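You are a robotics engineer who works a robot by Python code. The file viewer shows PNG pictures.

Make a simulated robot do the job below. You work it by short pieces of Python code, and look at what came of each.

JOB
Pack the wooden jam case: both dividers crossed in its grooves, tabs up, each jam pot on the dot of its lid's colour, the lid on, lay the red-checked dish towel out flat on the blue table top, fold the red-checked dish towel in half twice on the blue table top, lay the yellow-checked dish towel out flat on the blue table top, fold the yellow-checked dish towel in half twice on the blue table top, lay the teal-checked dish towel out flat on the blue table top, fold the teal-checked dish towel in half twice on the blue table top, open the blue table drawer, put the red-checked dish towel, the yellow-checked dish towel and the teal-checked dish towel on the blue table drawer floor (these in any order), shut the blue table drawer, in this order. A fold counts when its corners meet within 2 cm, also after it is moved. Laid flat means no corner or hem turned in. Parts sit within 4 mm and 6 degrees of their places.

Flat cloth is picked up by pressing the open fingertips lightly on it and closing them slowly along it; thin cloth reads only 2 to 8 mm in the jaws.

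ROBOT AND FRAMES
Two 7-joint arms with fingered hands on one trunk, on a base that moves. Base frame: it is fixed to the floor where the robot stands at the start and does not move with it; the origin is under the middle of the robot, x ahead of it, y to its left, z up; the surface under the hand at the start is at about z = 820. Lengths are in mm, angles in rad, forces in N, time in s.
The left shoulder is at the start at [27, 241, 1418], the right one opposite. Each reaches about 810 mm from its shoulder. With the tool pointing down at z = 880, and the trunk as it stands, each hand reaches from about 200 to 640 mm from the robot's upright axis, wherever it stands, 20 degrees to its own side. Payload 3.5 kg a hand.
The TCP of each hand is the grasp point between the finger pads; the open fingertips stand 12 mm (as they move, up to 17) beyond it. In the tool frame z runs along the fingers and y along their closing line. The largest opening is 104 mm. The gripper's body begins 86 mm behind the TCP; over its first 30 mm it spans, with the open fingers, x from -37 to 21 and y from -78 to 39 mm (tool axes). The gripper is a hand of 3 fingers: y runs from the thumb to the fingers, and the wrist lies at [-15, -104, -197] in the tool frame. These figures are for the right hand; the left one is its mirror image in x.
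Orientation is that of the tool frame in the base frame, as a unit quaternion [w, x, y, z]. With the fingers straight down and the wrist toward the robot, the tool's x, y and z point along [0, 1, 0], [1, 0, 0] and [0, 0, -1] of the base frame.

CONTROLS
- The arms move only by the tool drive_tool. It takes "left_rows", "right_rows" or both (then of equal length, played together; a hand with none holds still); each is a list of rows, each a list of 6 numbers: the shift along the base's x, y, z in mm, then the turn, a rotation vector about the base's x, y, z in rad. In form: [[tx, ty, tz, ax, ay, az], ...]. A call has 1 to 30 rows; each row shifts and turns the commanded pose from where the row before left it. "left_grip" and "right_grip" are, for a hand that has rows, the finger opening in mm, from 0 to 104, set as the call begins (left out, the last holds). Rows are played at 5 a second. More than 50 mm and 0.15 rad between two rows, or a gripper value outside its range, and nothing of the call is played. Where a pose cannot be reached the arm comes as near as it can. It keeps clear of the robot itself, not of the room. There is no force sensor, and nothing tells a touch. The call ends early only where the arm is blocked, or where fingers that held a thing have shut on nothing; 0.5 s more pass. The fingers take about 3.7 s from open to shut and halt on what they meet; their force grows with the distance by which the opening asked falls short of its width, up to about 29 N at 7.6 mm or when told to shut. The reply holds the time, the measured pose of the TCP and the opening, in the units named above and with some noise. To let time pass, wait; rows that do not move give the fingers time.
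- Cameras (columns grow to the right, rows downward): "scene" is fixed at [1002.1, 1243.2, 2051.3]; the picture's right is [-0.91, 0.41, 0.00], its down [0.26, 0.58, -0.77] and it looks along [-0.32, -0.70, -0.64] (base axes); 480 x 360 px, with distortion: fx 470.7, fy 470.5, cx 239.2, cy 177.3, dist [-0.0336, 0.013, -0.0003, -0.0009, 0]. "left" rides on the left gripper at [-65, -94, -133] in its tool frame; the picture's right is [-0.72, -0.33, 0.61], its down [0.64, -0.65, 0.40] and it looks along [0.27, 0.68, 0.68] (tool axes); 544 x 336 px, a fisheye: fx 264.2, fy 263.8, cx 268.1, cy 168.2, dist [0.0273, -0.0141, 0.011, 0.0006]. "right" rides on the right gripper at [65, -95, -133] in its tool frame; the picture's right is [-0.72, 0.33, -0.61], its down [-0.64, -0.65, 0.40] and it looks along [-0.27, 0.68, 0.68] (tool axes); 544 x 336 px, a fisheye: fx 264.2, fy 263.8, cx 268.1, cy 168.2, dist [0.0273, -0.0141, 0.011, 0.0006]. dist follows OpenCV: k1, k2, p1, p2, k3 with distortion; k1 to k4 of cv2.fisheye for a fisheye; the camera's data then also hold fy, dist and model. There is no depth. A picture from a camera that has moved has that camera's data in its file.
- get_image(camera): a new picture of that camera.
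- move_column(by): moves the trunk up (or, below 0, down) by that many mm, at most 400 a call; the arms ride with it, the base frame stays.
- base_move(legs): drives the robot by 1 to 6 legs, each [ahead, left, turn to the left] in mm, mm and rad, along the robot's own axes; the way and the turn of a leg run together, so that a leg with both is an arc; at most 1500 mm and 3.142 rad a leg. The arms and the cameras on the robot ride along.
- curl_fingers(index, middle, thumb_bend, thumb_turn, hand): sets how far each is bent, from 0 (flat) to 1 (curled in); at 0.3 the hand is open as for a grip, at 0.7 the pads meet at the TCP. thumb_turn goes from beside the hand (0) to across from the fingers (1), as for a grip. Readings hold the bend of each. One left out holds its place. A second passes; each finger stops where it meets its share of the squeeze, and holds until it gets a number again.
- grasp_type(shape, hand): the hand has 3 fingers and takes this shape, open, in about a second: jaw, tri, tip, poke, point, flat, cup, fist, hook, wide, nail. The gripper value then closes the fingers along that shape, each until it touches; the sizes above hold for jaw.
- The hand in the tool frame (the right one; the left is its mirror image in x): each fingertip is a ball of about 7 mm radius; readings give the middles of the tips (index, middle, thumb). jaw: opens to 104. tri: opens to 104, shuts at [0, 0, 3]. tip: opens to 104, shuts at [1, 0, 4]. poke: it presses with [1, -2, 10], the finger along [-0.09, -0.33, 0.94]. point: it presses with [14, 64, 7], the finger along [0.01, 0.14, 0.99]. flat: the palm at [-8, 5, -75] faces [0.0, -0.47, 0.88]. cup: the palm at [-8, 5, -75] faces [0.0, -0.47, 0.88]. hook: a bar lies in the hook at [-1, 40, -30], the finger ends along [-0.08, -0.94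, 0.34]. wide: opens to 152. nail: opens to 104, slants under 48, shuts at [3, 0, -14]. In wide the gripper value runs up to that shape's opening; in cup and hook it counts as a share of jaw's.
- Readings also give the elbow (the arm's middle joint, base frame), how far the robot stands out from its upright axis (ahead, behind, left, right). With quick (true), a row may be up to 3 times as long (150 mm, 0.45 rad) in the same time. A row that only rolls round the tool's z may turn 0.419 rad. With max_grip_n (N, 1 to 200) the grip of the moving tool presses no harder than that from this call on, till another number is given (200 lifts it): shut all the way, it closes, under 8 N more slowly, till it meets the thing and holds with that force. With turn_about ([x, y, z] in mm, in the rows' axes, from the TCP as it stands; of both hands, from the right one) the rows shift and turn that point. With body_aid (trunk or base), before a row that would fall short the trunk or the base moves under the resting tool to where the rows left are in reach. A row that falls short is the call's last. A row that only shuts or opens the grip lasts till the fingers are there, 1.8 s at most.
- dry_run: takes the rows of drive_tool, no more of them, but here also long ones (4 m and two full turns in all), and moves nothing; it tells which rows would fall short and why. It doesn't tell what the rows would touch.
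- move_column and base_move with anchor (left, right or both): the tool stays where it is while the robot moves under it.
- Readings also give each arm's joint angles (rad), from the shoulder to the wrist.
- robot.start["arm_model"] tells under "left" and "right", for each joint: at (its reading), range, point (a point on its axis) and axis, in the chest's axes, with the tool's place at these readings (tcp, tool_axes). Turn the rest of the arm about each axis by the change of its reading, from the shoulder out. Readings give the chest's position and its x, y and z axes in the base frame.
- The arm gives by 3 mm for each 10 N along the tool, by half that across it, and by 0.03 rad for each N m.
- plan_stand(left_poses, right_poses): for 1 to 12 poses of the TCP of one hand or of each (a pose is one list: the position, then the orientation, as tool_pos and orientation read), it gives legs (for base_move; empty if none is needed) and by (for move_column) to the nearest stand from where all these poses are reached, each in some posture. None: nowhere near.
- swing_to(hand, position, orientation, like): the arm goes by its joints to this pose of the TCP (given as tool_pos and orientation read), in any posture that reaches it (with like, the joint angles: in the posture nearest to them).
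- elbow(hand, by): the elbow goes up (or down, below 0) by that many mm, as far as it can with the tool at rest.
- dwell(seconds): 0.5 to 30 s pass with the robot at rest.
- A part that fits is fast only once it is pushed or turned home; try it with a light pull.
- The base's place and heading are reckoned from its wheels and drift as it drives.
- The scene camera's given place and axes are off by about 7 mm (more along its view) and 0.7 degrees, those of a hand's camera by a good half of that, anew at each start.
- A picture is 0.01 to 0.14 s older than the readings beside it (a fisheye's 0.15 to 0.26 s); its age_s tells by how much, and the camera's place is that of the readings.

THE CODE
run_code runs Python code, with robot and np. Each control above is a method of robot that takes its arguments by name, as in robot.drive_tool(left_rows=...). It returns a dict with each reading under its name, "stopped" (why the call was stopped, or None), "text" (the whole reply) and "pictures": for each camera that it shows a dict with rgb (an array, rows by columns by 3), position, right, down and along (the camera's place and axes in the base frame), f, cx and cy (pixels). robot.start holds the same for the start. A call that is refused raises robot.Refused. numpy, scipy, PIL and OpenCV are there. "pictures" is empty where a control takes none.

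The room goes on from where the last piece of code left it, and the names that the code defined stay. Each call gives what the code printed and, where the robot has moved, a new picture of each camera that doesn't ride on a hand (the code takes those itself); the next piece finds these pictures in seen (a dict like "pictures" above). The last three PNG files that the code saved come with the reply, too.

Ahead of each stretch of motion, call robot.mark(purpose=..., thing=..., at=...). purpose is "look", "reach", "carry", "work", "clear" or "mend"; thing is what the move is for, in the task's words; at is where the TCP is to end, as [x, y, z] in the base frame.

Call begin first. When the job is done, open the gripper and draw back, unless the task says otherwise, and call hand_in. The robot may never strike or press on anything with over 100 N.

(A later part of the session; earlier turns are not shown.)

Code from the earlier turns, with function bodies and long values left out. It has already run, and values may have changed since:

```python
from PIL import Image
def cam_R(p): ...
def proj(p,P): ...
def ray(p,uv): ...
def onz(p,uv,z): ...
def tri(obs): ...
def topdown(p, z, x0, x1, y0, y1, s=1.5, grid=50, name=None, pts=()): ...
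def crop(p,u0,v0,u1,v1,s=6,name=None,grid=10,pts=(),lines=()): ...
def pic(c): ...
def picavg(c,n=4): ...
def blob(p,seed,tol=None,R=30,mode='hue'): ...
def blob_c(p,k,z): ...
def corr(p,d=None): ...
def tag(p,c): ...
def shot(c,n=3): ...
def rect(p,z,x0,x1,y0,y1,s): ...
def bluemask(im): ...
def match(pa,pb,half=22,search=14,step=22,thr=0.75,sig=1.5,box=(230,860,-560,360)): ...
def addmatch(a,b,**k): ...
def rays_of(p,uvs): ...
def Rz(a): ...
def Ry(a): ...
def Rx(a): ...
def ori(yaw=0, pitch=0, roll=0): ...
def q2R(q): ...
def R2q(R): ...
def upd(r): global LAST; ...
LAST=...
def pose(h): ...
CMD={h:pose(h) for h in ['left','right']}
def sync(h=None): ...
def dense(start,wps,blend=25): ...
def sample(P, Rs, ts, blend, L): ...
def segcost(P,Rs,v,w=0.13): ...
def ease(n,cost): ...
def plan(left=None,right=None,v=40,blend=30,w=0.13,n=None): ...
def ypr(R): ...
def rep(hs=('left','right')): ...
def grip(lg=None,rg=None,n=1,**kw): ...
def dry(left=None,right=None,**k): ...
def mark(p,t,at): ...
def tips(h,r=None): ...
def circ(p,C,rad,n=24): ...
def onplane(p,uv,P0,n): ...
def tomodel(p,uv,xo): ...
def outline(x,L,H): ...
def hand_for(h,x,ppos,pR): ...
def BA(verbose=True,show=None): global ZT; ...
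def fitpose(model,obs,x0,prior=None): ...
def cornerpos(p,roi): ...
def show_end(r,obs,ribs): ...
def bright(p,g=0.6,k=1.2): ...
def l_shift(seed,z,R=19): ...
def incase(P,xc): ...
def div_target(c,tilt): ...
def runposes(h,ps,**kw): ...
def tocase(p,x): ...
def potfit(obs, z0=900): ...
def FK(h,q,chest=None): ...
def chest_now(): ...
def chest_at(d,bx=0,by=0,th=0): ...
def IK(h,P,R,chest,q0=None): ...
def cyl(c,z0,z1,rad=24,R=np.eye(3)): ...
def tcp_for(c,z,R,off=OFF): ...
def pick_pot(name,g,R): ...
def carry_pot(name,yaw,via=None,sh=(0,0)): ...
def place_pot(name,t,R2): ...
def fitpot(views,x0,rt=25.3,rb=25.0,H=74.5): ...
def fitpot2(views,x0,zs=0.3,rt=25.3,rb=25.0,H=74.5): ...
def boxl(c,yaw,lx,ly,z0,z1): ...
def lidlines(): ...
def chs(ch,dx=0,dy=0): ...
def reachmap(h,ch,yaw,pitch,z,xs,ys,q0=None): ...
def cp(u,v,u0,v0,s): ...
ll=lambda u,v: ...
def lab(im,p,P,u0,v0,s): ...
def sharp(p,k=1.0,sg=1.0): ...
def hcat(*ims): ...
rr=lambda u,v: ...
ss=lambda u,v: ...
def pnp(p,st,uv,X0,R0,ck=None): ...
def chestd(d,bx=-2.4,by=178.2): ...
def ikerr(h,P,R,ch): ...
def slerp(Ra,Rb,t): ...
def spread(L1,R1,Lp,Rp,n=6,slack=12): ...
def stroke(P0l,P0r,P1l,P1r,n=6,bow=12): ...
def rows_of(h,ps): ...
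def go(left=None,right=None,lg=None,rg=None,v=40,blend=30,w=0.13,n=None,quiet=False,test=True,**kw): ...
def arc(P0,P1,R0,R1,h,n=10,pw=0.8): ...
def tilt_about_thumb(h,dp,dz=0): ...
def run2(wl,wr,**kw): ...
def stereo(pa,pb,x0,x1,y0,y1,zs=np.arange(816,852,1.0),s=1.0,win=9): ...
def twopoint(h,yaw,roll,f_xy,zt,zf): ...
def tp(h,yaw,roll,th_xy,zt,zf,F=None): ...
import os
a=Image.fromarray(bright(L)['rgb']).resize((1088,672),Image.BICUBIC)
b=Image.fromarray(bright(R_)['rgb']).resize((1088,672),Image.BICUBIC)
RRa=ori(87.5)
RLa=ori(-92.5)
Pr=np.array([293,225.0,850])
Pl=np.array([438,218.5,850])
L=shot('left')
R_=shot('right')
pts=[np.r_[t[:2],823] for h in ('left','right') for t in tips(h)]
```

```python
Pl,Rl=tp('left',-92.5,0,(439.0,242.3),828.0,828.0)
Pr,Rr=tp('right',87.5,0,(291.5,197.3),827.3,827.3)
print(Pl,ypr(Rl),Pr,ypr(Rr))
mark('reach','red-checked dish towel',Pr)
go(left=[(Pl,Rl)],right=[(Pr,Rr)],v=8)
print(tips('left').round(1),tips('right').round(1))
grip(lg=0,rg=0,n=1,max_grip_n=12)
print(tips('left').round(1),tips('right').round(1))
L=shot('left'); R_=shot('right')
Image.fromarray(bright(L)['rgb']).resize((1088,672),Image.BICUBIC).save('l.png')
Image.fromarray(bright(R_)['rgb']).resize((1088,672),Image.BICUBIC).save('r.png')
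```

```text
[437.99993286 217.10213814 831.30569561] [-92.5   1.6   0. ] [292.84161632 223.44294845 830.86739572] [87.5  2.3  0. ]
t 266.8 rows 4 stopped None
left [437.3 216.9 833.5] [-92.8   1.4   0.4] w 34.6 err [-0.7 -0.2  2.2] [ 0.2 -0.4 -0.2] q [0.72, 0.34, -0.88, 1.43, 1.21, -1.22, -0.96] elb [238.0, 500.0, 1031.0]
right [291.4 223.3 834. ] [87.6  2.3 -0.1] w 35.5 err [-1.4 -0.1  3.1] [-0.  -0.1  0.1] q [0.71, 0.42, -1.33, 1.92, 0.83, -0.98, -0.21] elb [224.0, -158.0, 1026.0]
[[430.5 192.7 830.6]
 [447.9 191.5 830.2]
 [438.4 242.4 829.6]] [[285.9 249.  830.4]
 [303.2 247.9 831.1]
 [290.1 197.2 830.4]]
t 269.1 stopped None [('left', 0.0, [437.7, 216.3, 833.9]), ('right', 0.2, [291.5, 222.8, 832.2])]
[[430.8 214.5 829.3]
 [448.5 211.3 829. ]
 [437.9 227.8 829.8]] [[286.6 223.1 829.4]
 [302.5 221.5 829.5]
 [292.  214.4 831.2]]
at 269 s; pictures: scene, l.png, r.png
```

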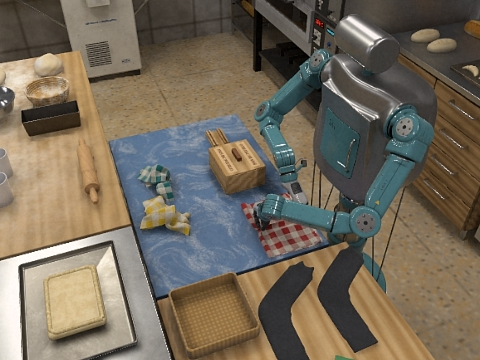

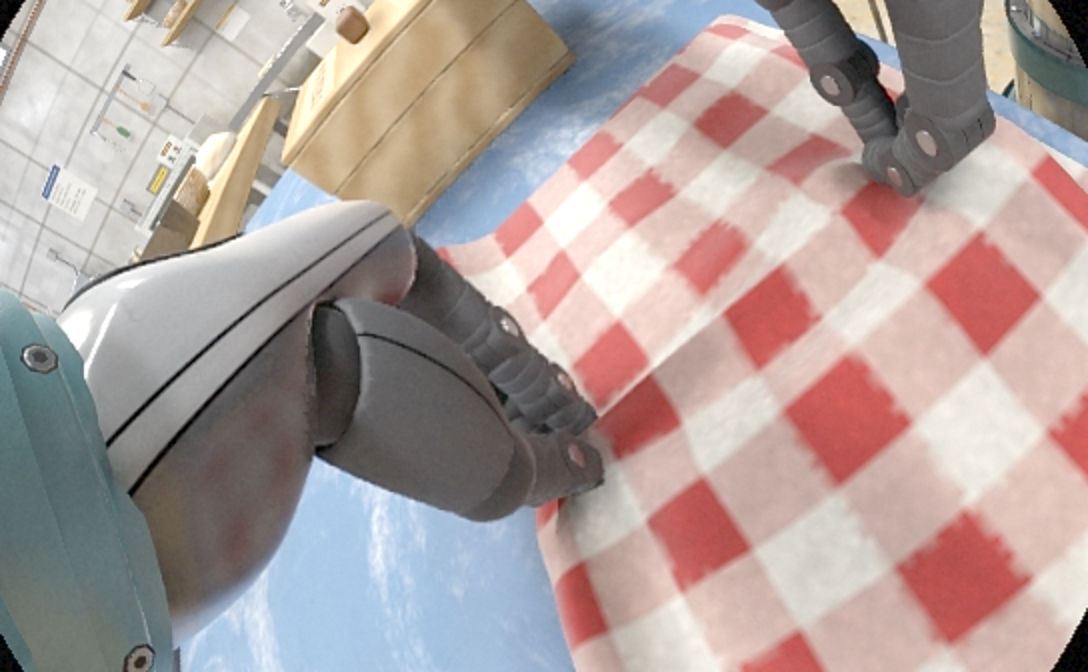

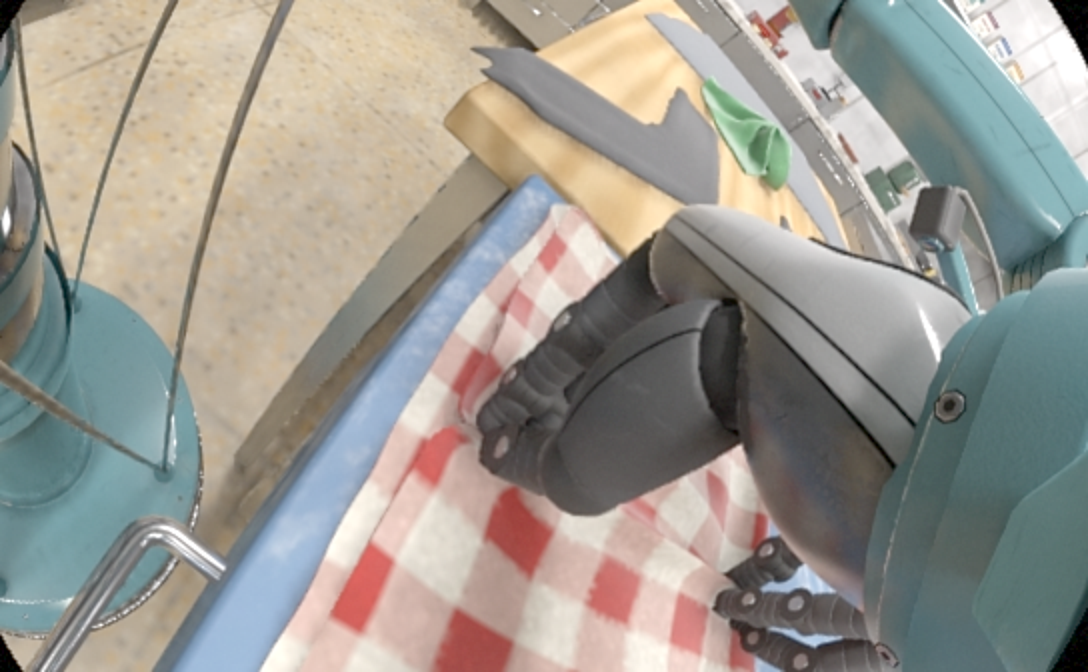

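```python
crop(sharp(bright(L,0.8,1.05)),240,20,544,290,5,'a.png',grid=0)
crop(sharp(bright(R_,0.8,1.05)),130,90,430,336,5,'b.png',grid=0)
hcat(topdown(bright(L),823,240,490,60,390,2.3),topdown(bright(R_),823,240,490,60,390,2.3)).save('td.png')
print(LAST['text'])
```

```text
t: 269.1
left_tool_pos: [437.7, 216.3, 833.9]
left_orientation: [0.014, 1.0, -0.024, 0.003]
left_gripper_width: 0.0
left_shape: jaw
left_bend: [0.71, 0.71, 0.7, 1.0]
left_fingertips: [[-6.8, 2.0, 4.6], [11.0, 4.3, 5.1], [-0.4, -11.6, 3.8]]
left_joint angles: [0.724, 0.335, -0.876, 1.433, 1.211, -1.218, -0.963]
left_elbow: [238.0, 500.0, 1031.0]
right_tool_pos: [291.5, 222.8, 832.2]
right_orientation: [0.001, 0.021, 1.0, 0.02]
right_gripper_width: 0.2
right_shape: jaw
right_bend: [0.72, 0.72, 0.67, 1.0]
right_fingertips: [[4.9, 0.0, 2.8], [-11.0, -0.9, 2.7], [-0.9, -8.4, 0.7]]
right_joint angles: [0.707, 0.426, -1.333, 1.92, 0.831, -0.97, -0.211]
right_elbow: [224.0, -159.0, 1026.0]
left joints allow a turn about the tool's z of: [1.571, -1.396]
right joints allow a turn about the tool's z of: [1.047, -3.316]
trunk travel left (down, up): [-351.0, 403.0]
robot x, y, heading: [-2.4, 178.7, 0.004]
stands out: [510.0, 240.0, 400.0, 400.0]
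chest position: [31.0, 179.7, 1257.4]
chest axes: [[0.996, 0.0043, -0.0896], [-0.0043, 1.0, 0.0], [0.0896, 0.0003, 0.996]]
at 269 s; pictures: a.png, b.png, td.png
```

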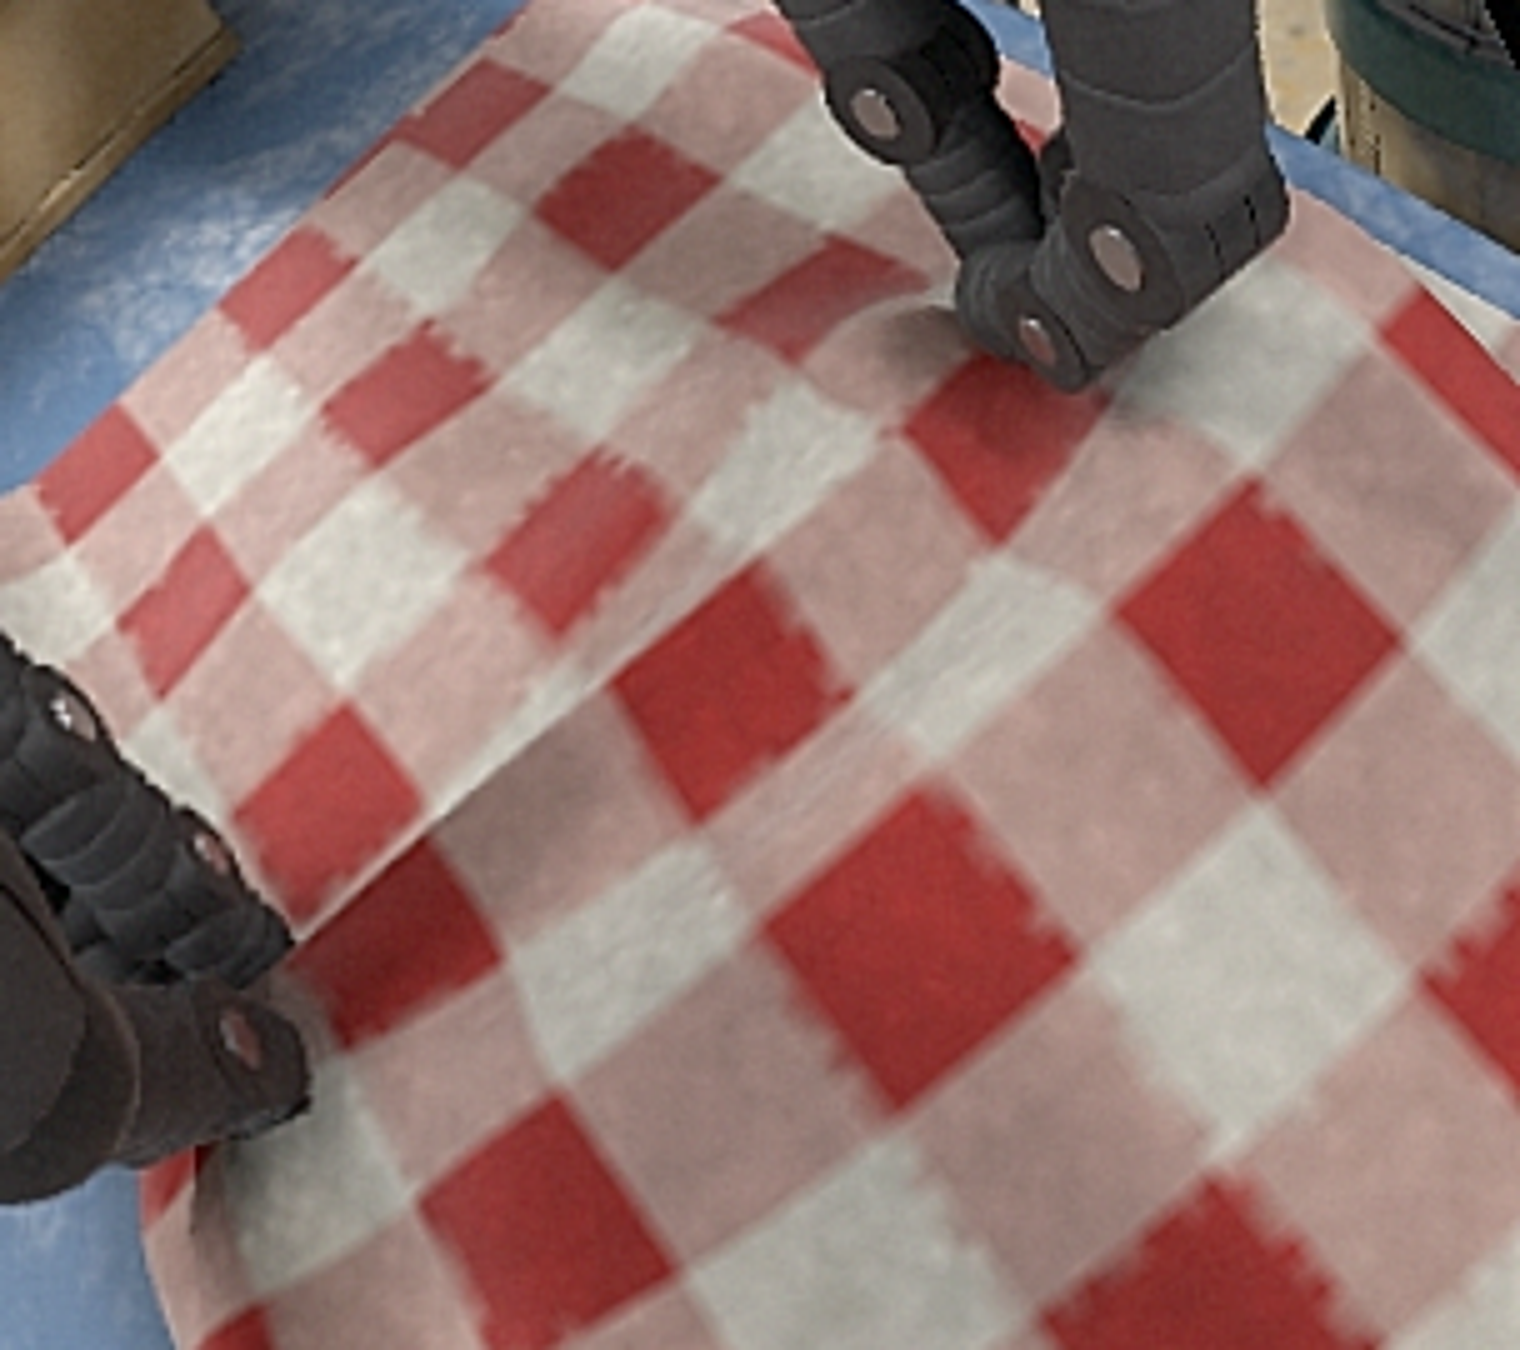

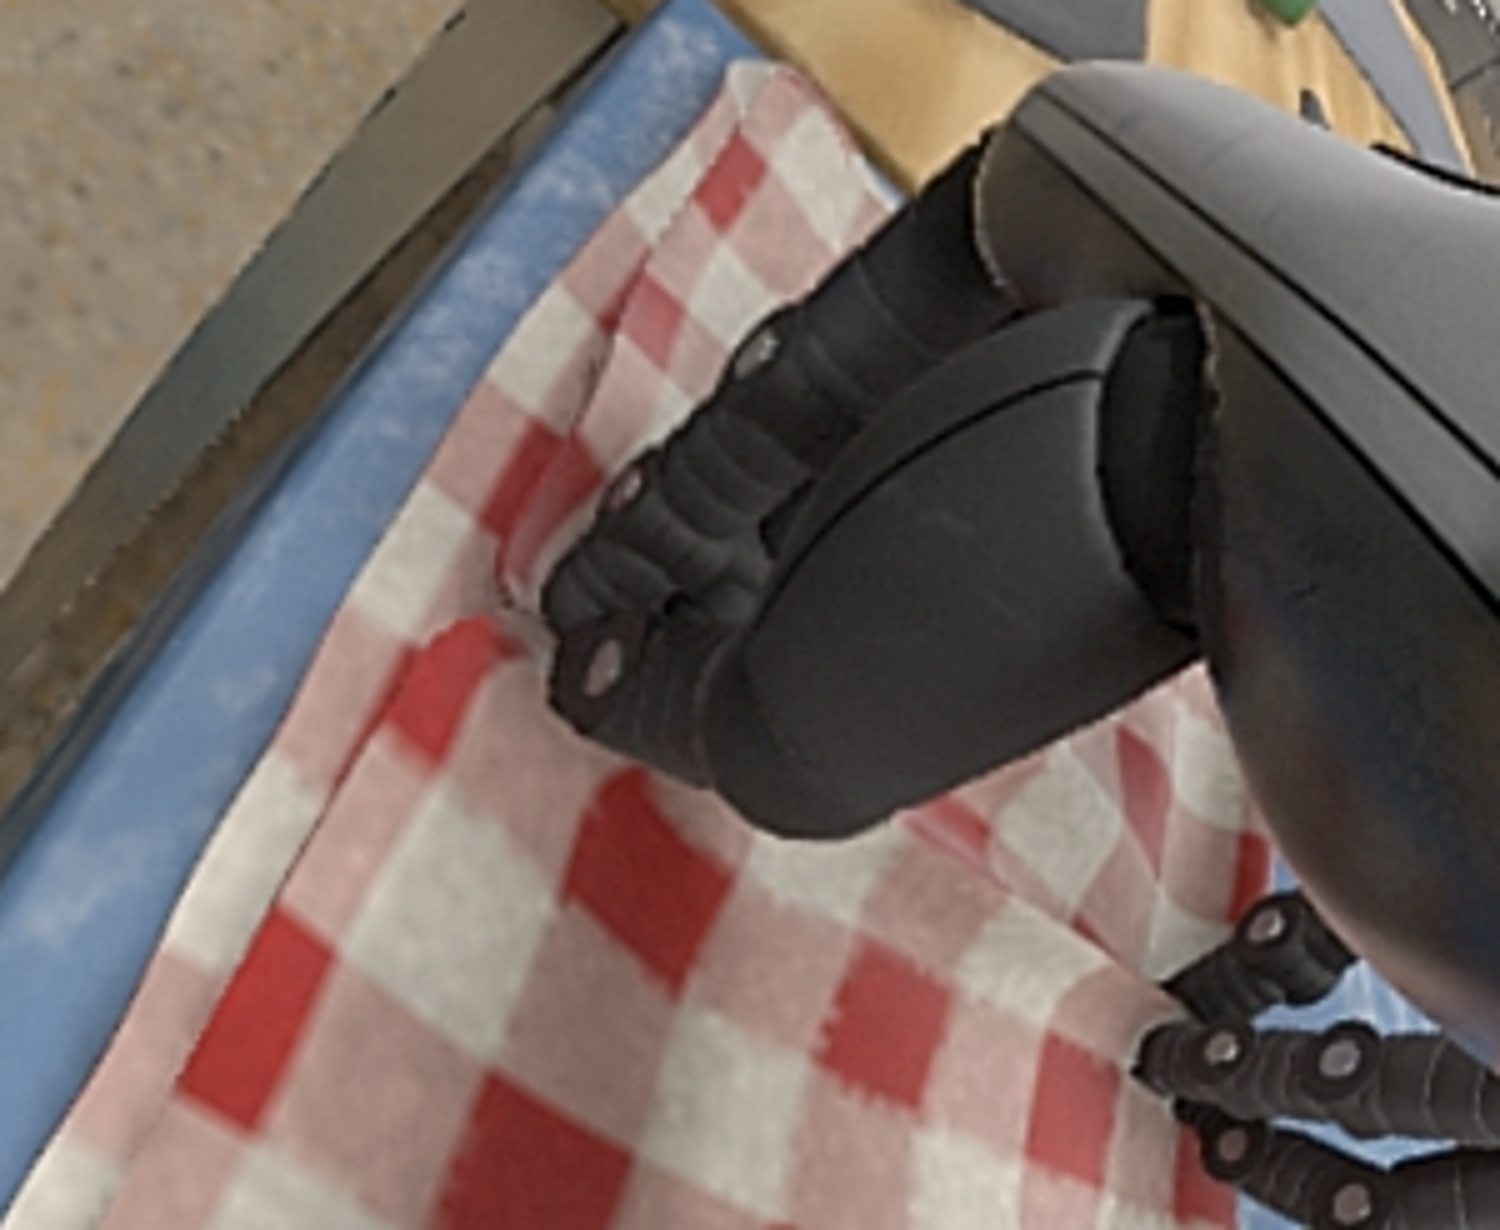

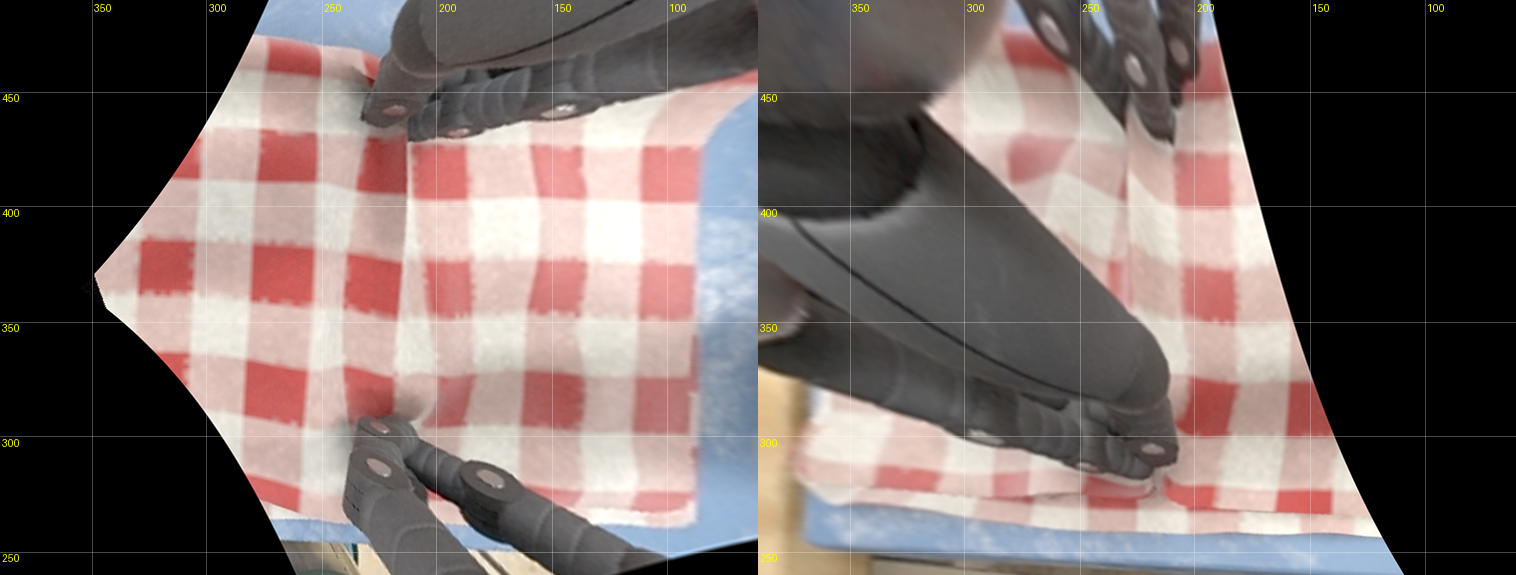

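```python
a=topdown(sharp(bright(R_,0.8,1.05)),821,240,330,90,390,5,grid=25)
b=topdown(sharp(bright(L,0.8,1.05)),821,240,330,90,390,5,grid=25)
o=Image.new('RGB',(a.width,a.height*2)); o.paste(a,(0,0)); o.paste(b,(0,a.height)); o.save('td.png')
S=shot('scene'); 
crop(sharp(S),225,180,345,275,10,'s.png',grid=0)
```

```text
at 269 s; pictures: td.png, s.png
```

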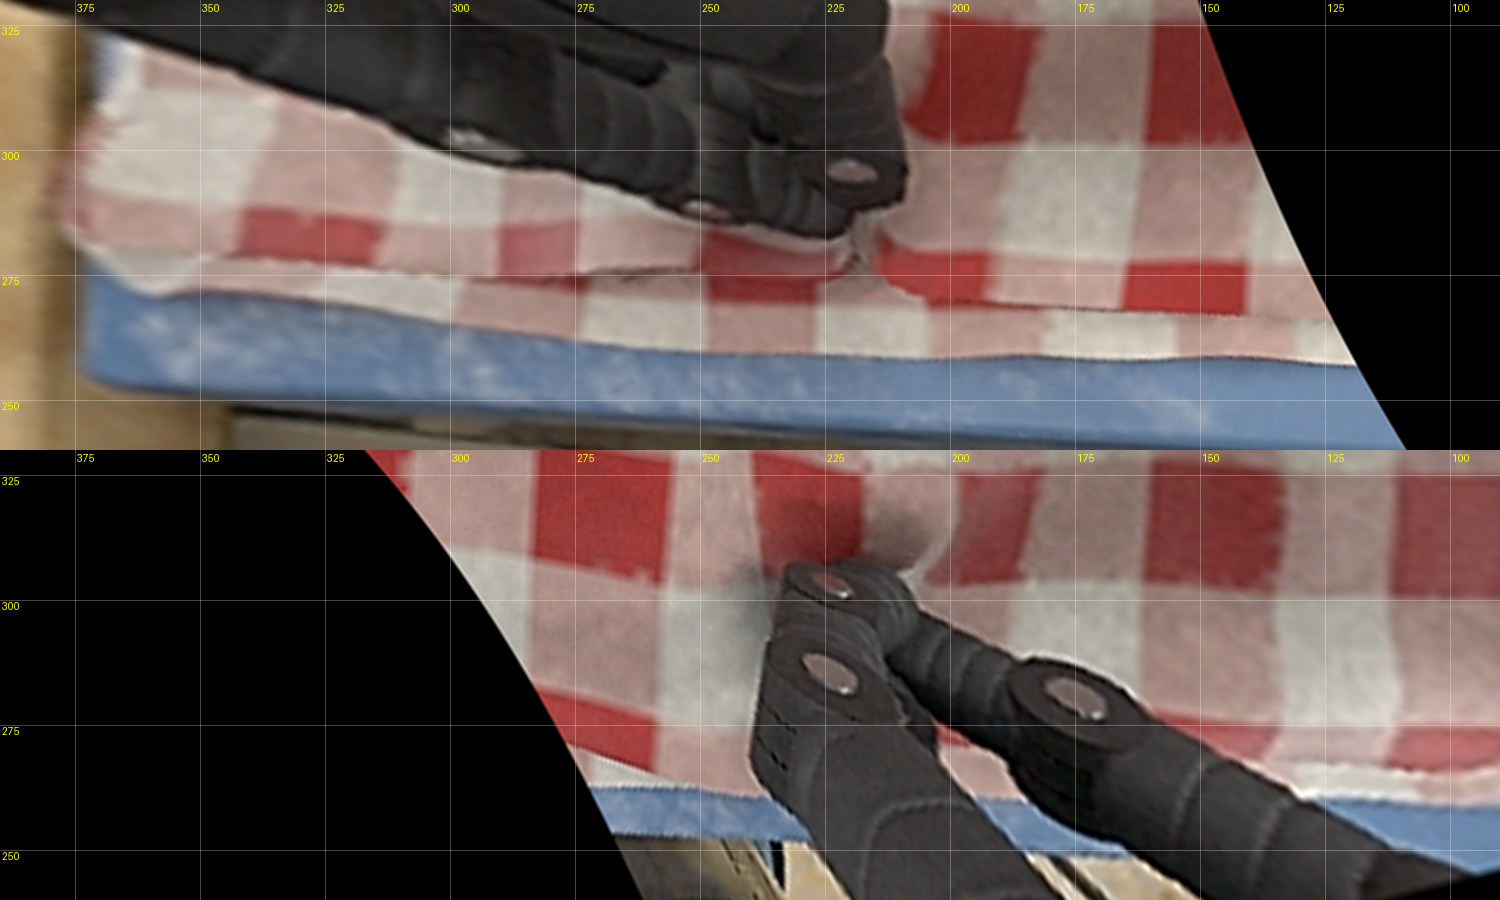

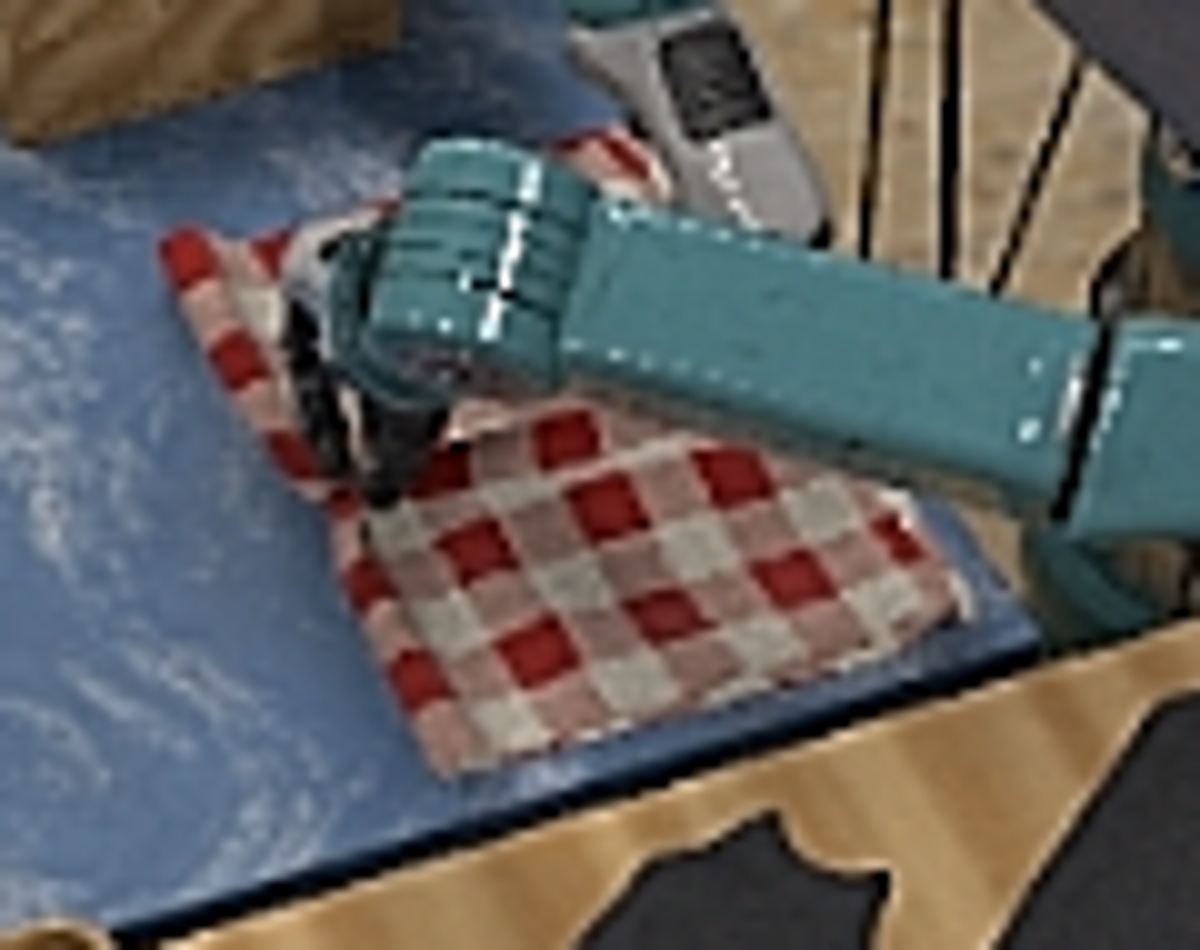

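```python
mark('mend','red-checked dish towel',[268,224,842])
grip(rg=38,n=1)
print(tips('right').round(1))
P,R=CMD['right']
go(right=[(P+[0,0,11],R),(P+[-23,0,11],R)],v=12,blend=5)
print(tips('right').round(1))
L=shot('left'); R_=shot('right')
pts=[np.r_[t[:2],821] for t in tips('right')]
a=topdown(sharp(bright(R_,0.8,1.05)),821,235,335,90,390,5,grid=25,pts=pts)
b=topdown(sharp(bright(L,0.8,1.05)),821,235,335,90,390,5,grid=25,pts=pts)
o=Image.new('RGB',(a.width,a.height*2)); o.paste(a,(0,0)); o.paste(b,(0,a.height)); o.save('td.png')
crop(sharp(bright(L,0.8,1.05)),240,0,544,290,4,'a.png',grid=0)
crop(sharp(bright(R_,0.8,1.05)),130,90,430,336,4,'b.png',grid=0)
```

```text
t 271.0 stopped None [('right', 28.1, [291.5, 222.9, 832.1])]
[[286.6 246.1 830.1]
 [303.1 240.7 830.1]
 [290.1 210.3 830.5]]
t 272.7 rows 5 stopped None
right [268.1 222.4 842.6] [87.6  2.3 -0.1] w 38.0 err [-1.7 -1.   0.7] [-0.  -0.1  0.1] q [0.68, 0.44, -1.34, 2.02, 0.76, -1.02, -0.14] elb [216.0, -163.0, 1022.0]
[[263.3 249.5 839.8]
 [280.6 248.  839.3]
 [266.6 195.8 838.8]]
at 273 s; pictures: scene, td.png, a.png, b.png
```

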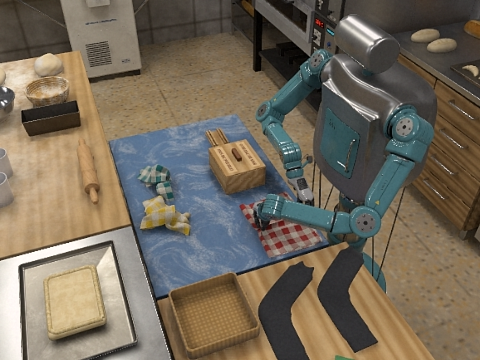

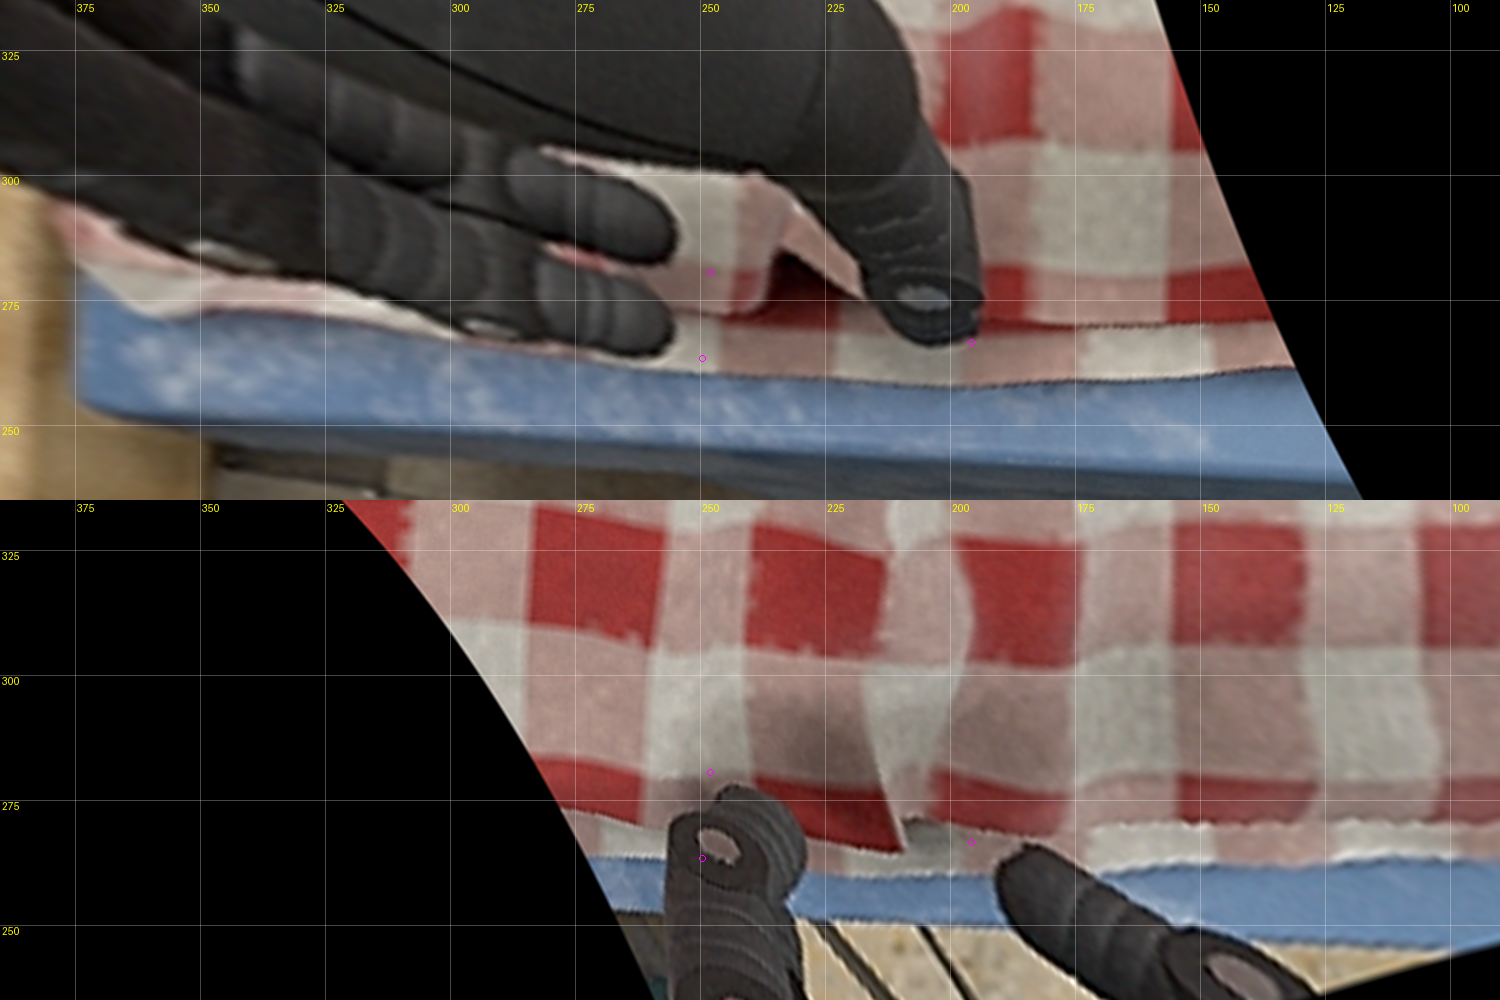

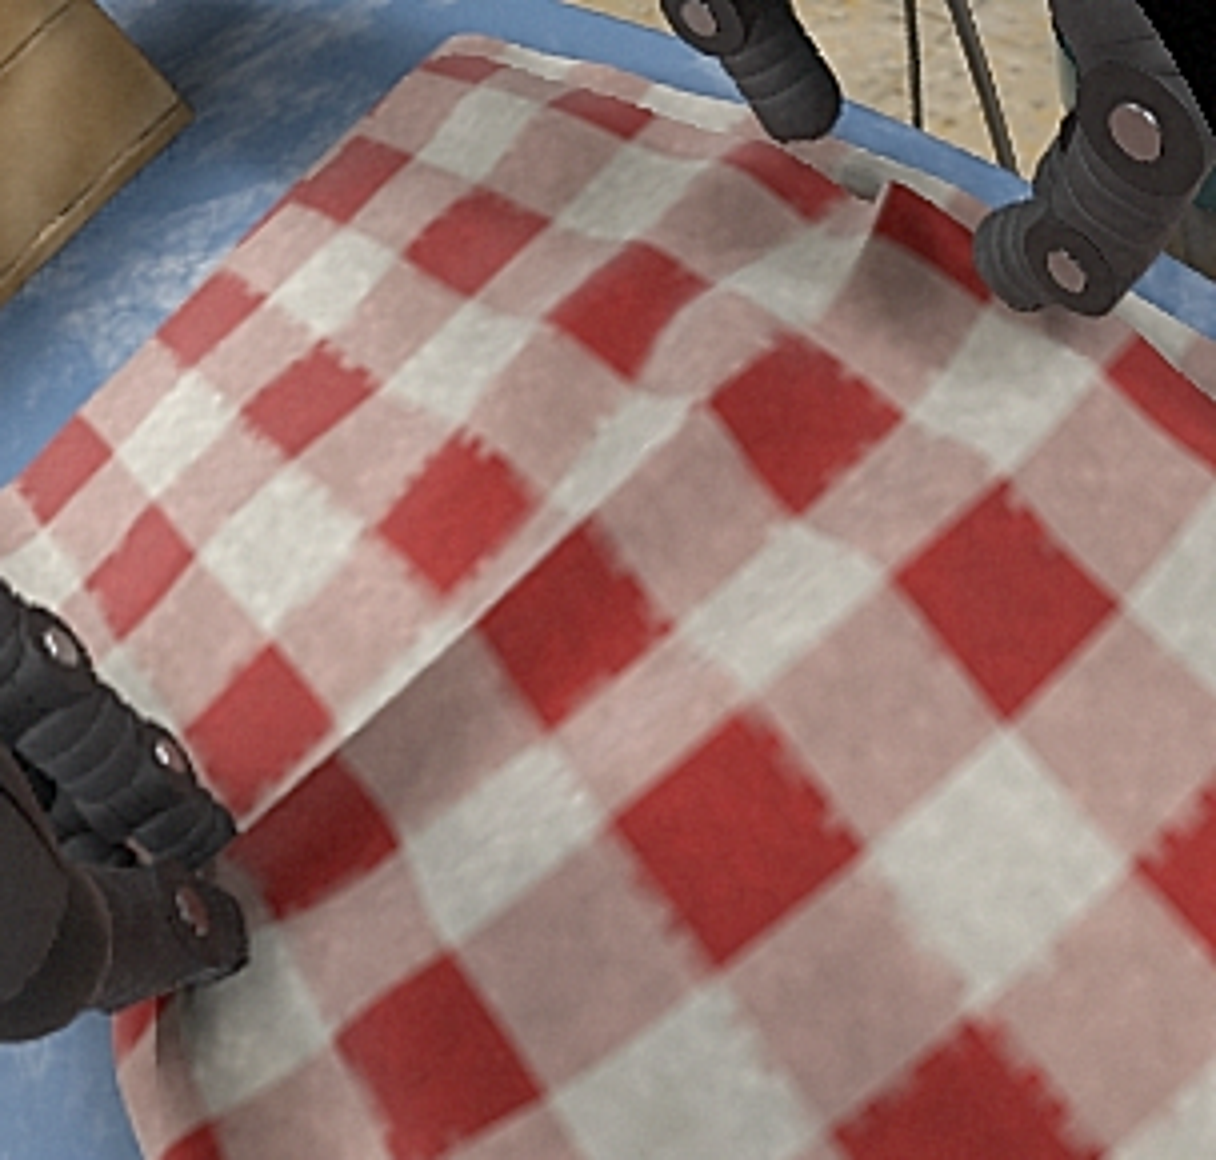

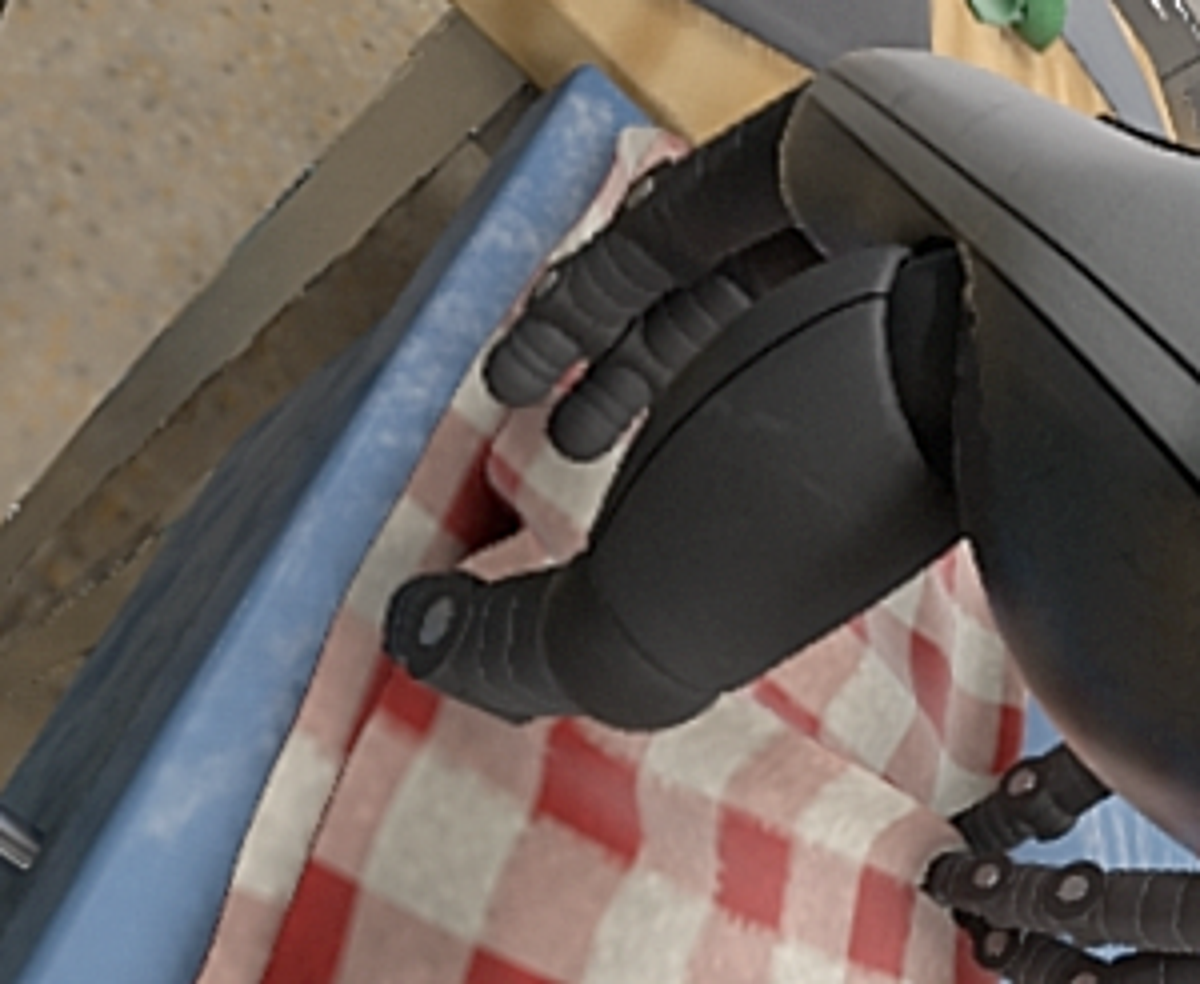

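```python
for roll in (-14,-10,-6):
    P,R=tp('right',82.6,roll,(266.5,196.0),825.0,825.0)
    F=np.array(LAST['right_fingertips']); print(roll,P.round(1),ypr(R),(P+F@R.T).round(1).tolist())
    dry(right=[(P,R)],v=8)
```

```text
-14 [269.7 222.5 829. ] [ 82.6   2.7 -14. ] [[268.4, 249.8, 825.0], [285.0, 246.6, 828.7], [266.5, 196.0, 825.0]]
4 every row is in reach
right fingertips at the last pose, as now bent (base frame): [[267.0, 248.0, 826.0], [283.0, 246.0, 830.0], [266.0, 195.0, 825.0]]
-10 [269.9 222.5 828.8] [ 82.6   2.3 -10. ] [[268.2, 249.8, 825.0], [285.1, 246.7, 827.5], [266.5, 196.0, 825.0]]
3 every row is in reach
right fingertips at the last pose, as now bent (base frame): [[267.0, 248.0, 825.0], [283.0, 246.0, 828.0], [266.0, 195.0, 825.0]]
-6 [270.1 222.5 828.6] [82.6  1.9 -6. ] [[268.1, 249.8, 825.0], [285.1, 246.7, 826.3], [266.5, 196.0, 825.0]]
4 every row is in reach
right fingertips at the last pose, as now bent (base frame): [[267.0, 248.0, 826.0], [284.0, 246.0, 827.0], [266.0, 195.0, 825.0]]
at 273 s; pictures: scene
```

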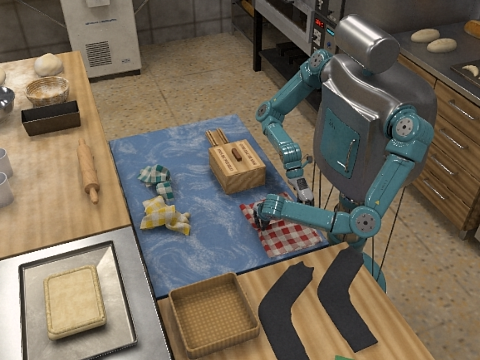

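```python
P,R=tp('right',82.6,-14,(266.8,195.5),824.5,824.5)
mark('reach','red-checked dish towel',P)
go(right=[(P,R)],v=8)
print(tips('right').round(1))
grip(rg=0,n=1,max_grip_n=15)
print(tips('right').round(1),LAST['right_fingertips'])
L=shot('left'); R_=shot('right')
a=topdown(sharp(bright(R_,0.8,1.05)),821,235,335,90,390,5,grid=25)
b=topdown(sharp(bright(L,0.8,1.05)),821,235,335,90,390,5,grid=25)
o=Image.new('RGB',(a.width,a.height*2)); o.paste(a,(0,0)); o.paste(b,(0,a.height)); o.save('td.png')
crop(sharp(bright(L,0.8,1.05)),240,0,544,290,4,'a.png',grid=0)
crop(sharp(bright(R_,0.8,1.05)),130,90,430,336,4,'b.png',grid=0)
```

```text
t 273.9 rows 4 stopped None
right [267.5 222.3 833.4] [ 82.6   2.9 -14.2] w 38.0 err [-2.5  0.3  4.9] [ 0.2 -0.2  0. ] q [0.52, 0.44, -1.38, 2.11, 0.27, -1.05, -0.0] elb [178.0, -162.0, 999.0]
[[266.2 249.6 829.5]
 [282.9 246.5 833.2]
 [266.6 194.9 829.7]]
t 276.1 stopped None [('right', 0.0, [267.8, 222.6, 833.2])]
[[263.5 223.1 829.8]
 [280.2 225.2 830.3]
 [269.  211.1 830. ]] [[5.0, -0.2, 2.2], [-10.8, 4.0, 6.0], [-1.9, -11.4, 3.2]]
at 276 s; pictures: scene, td.png, a.png, b.png
```

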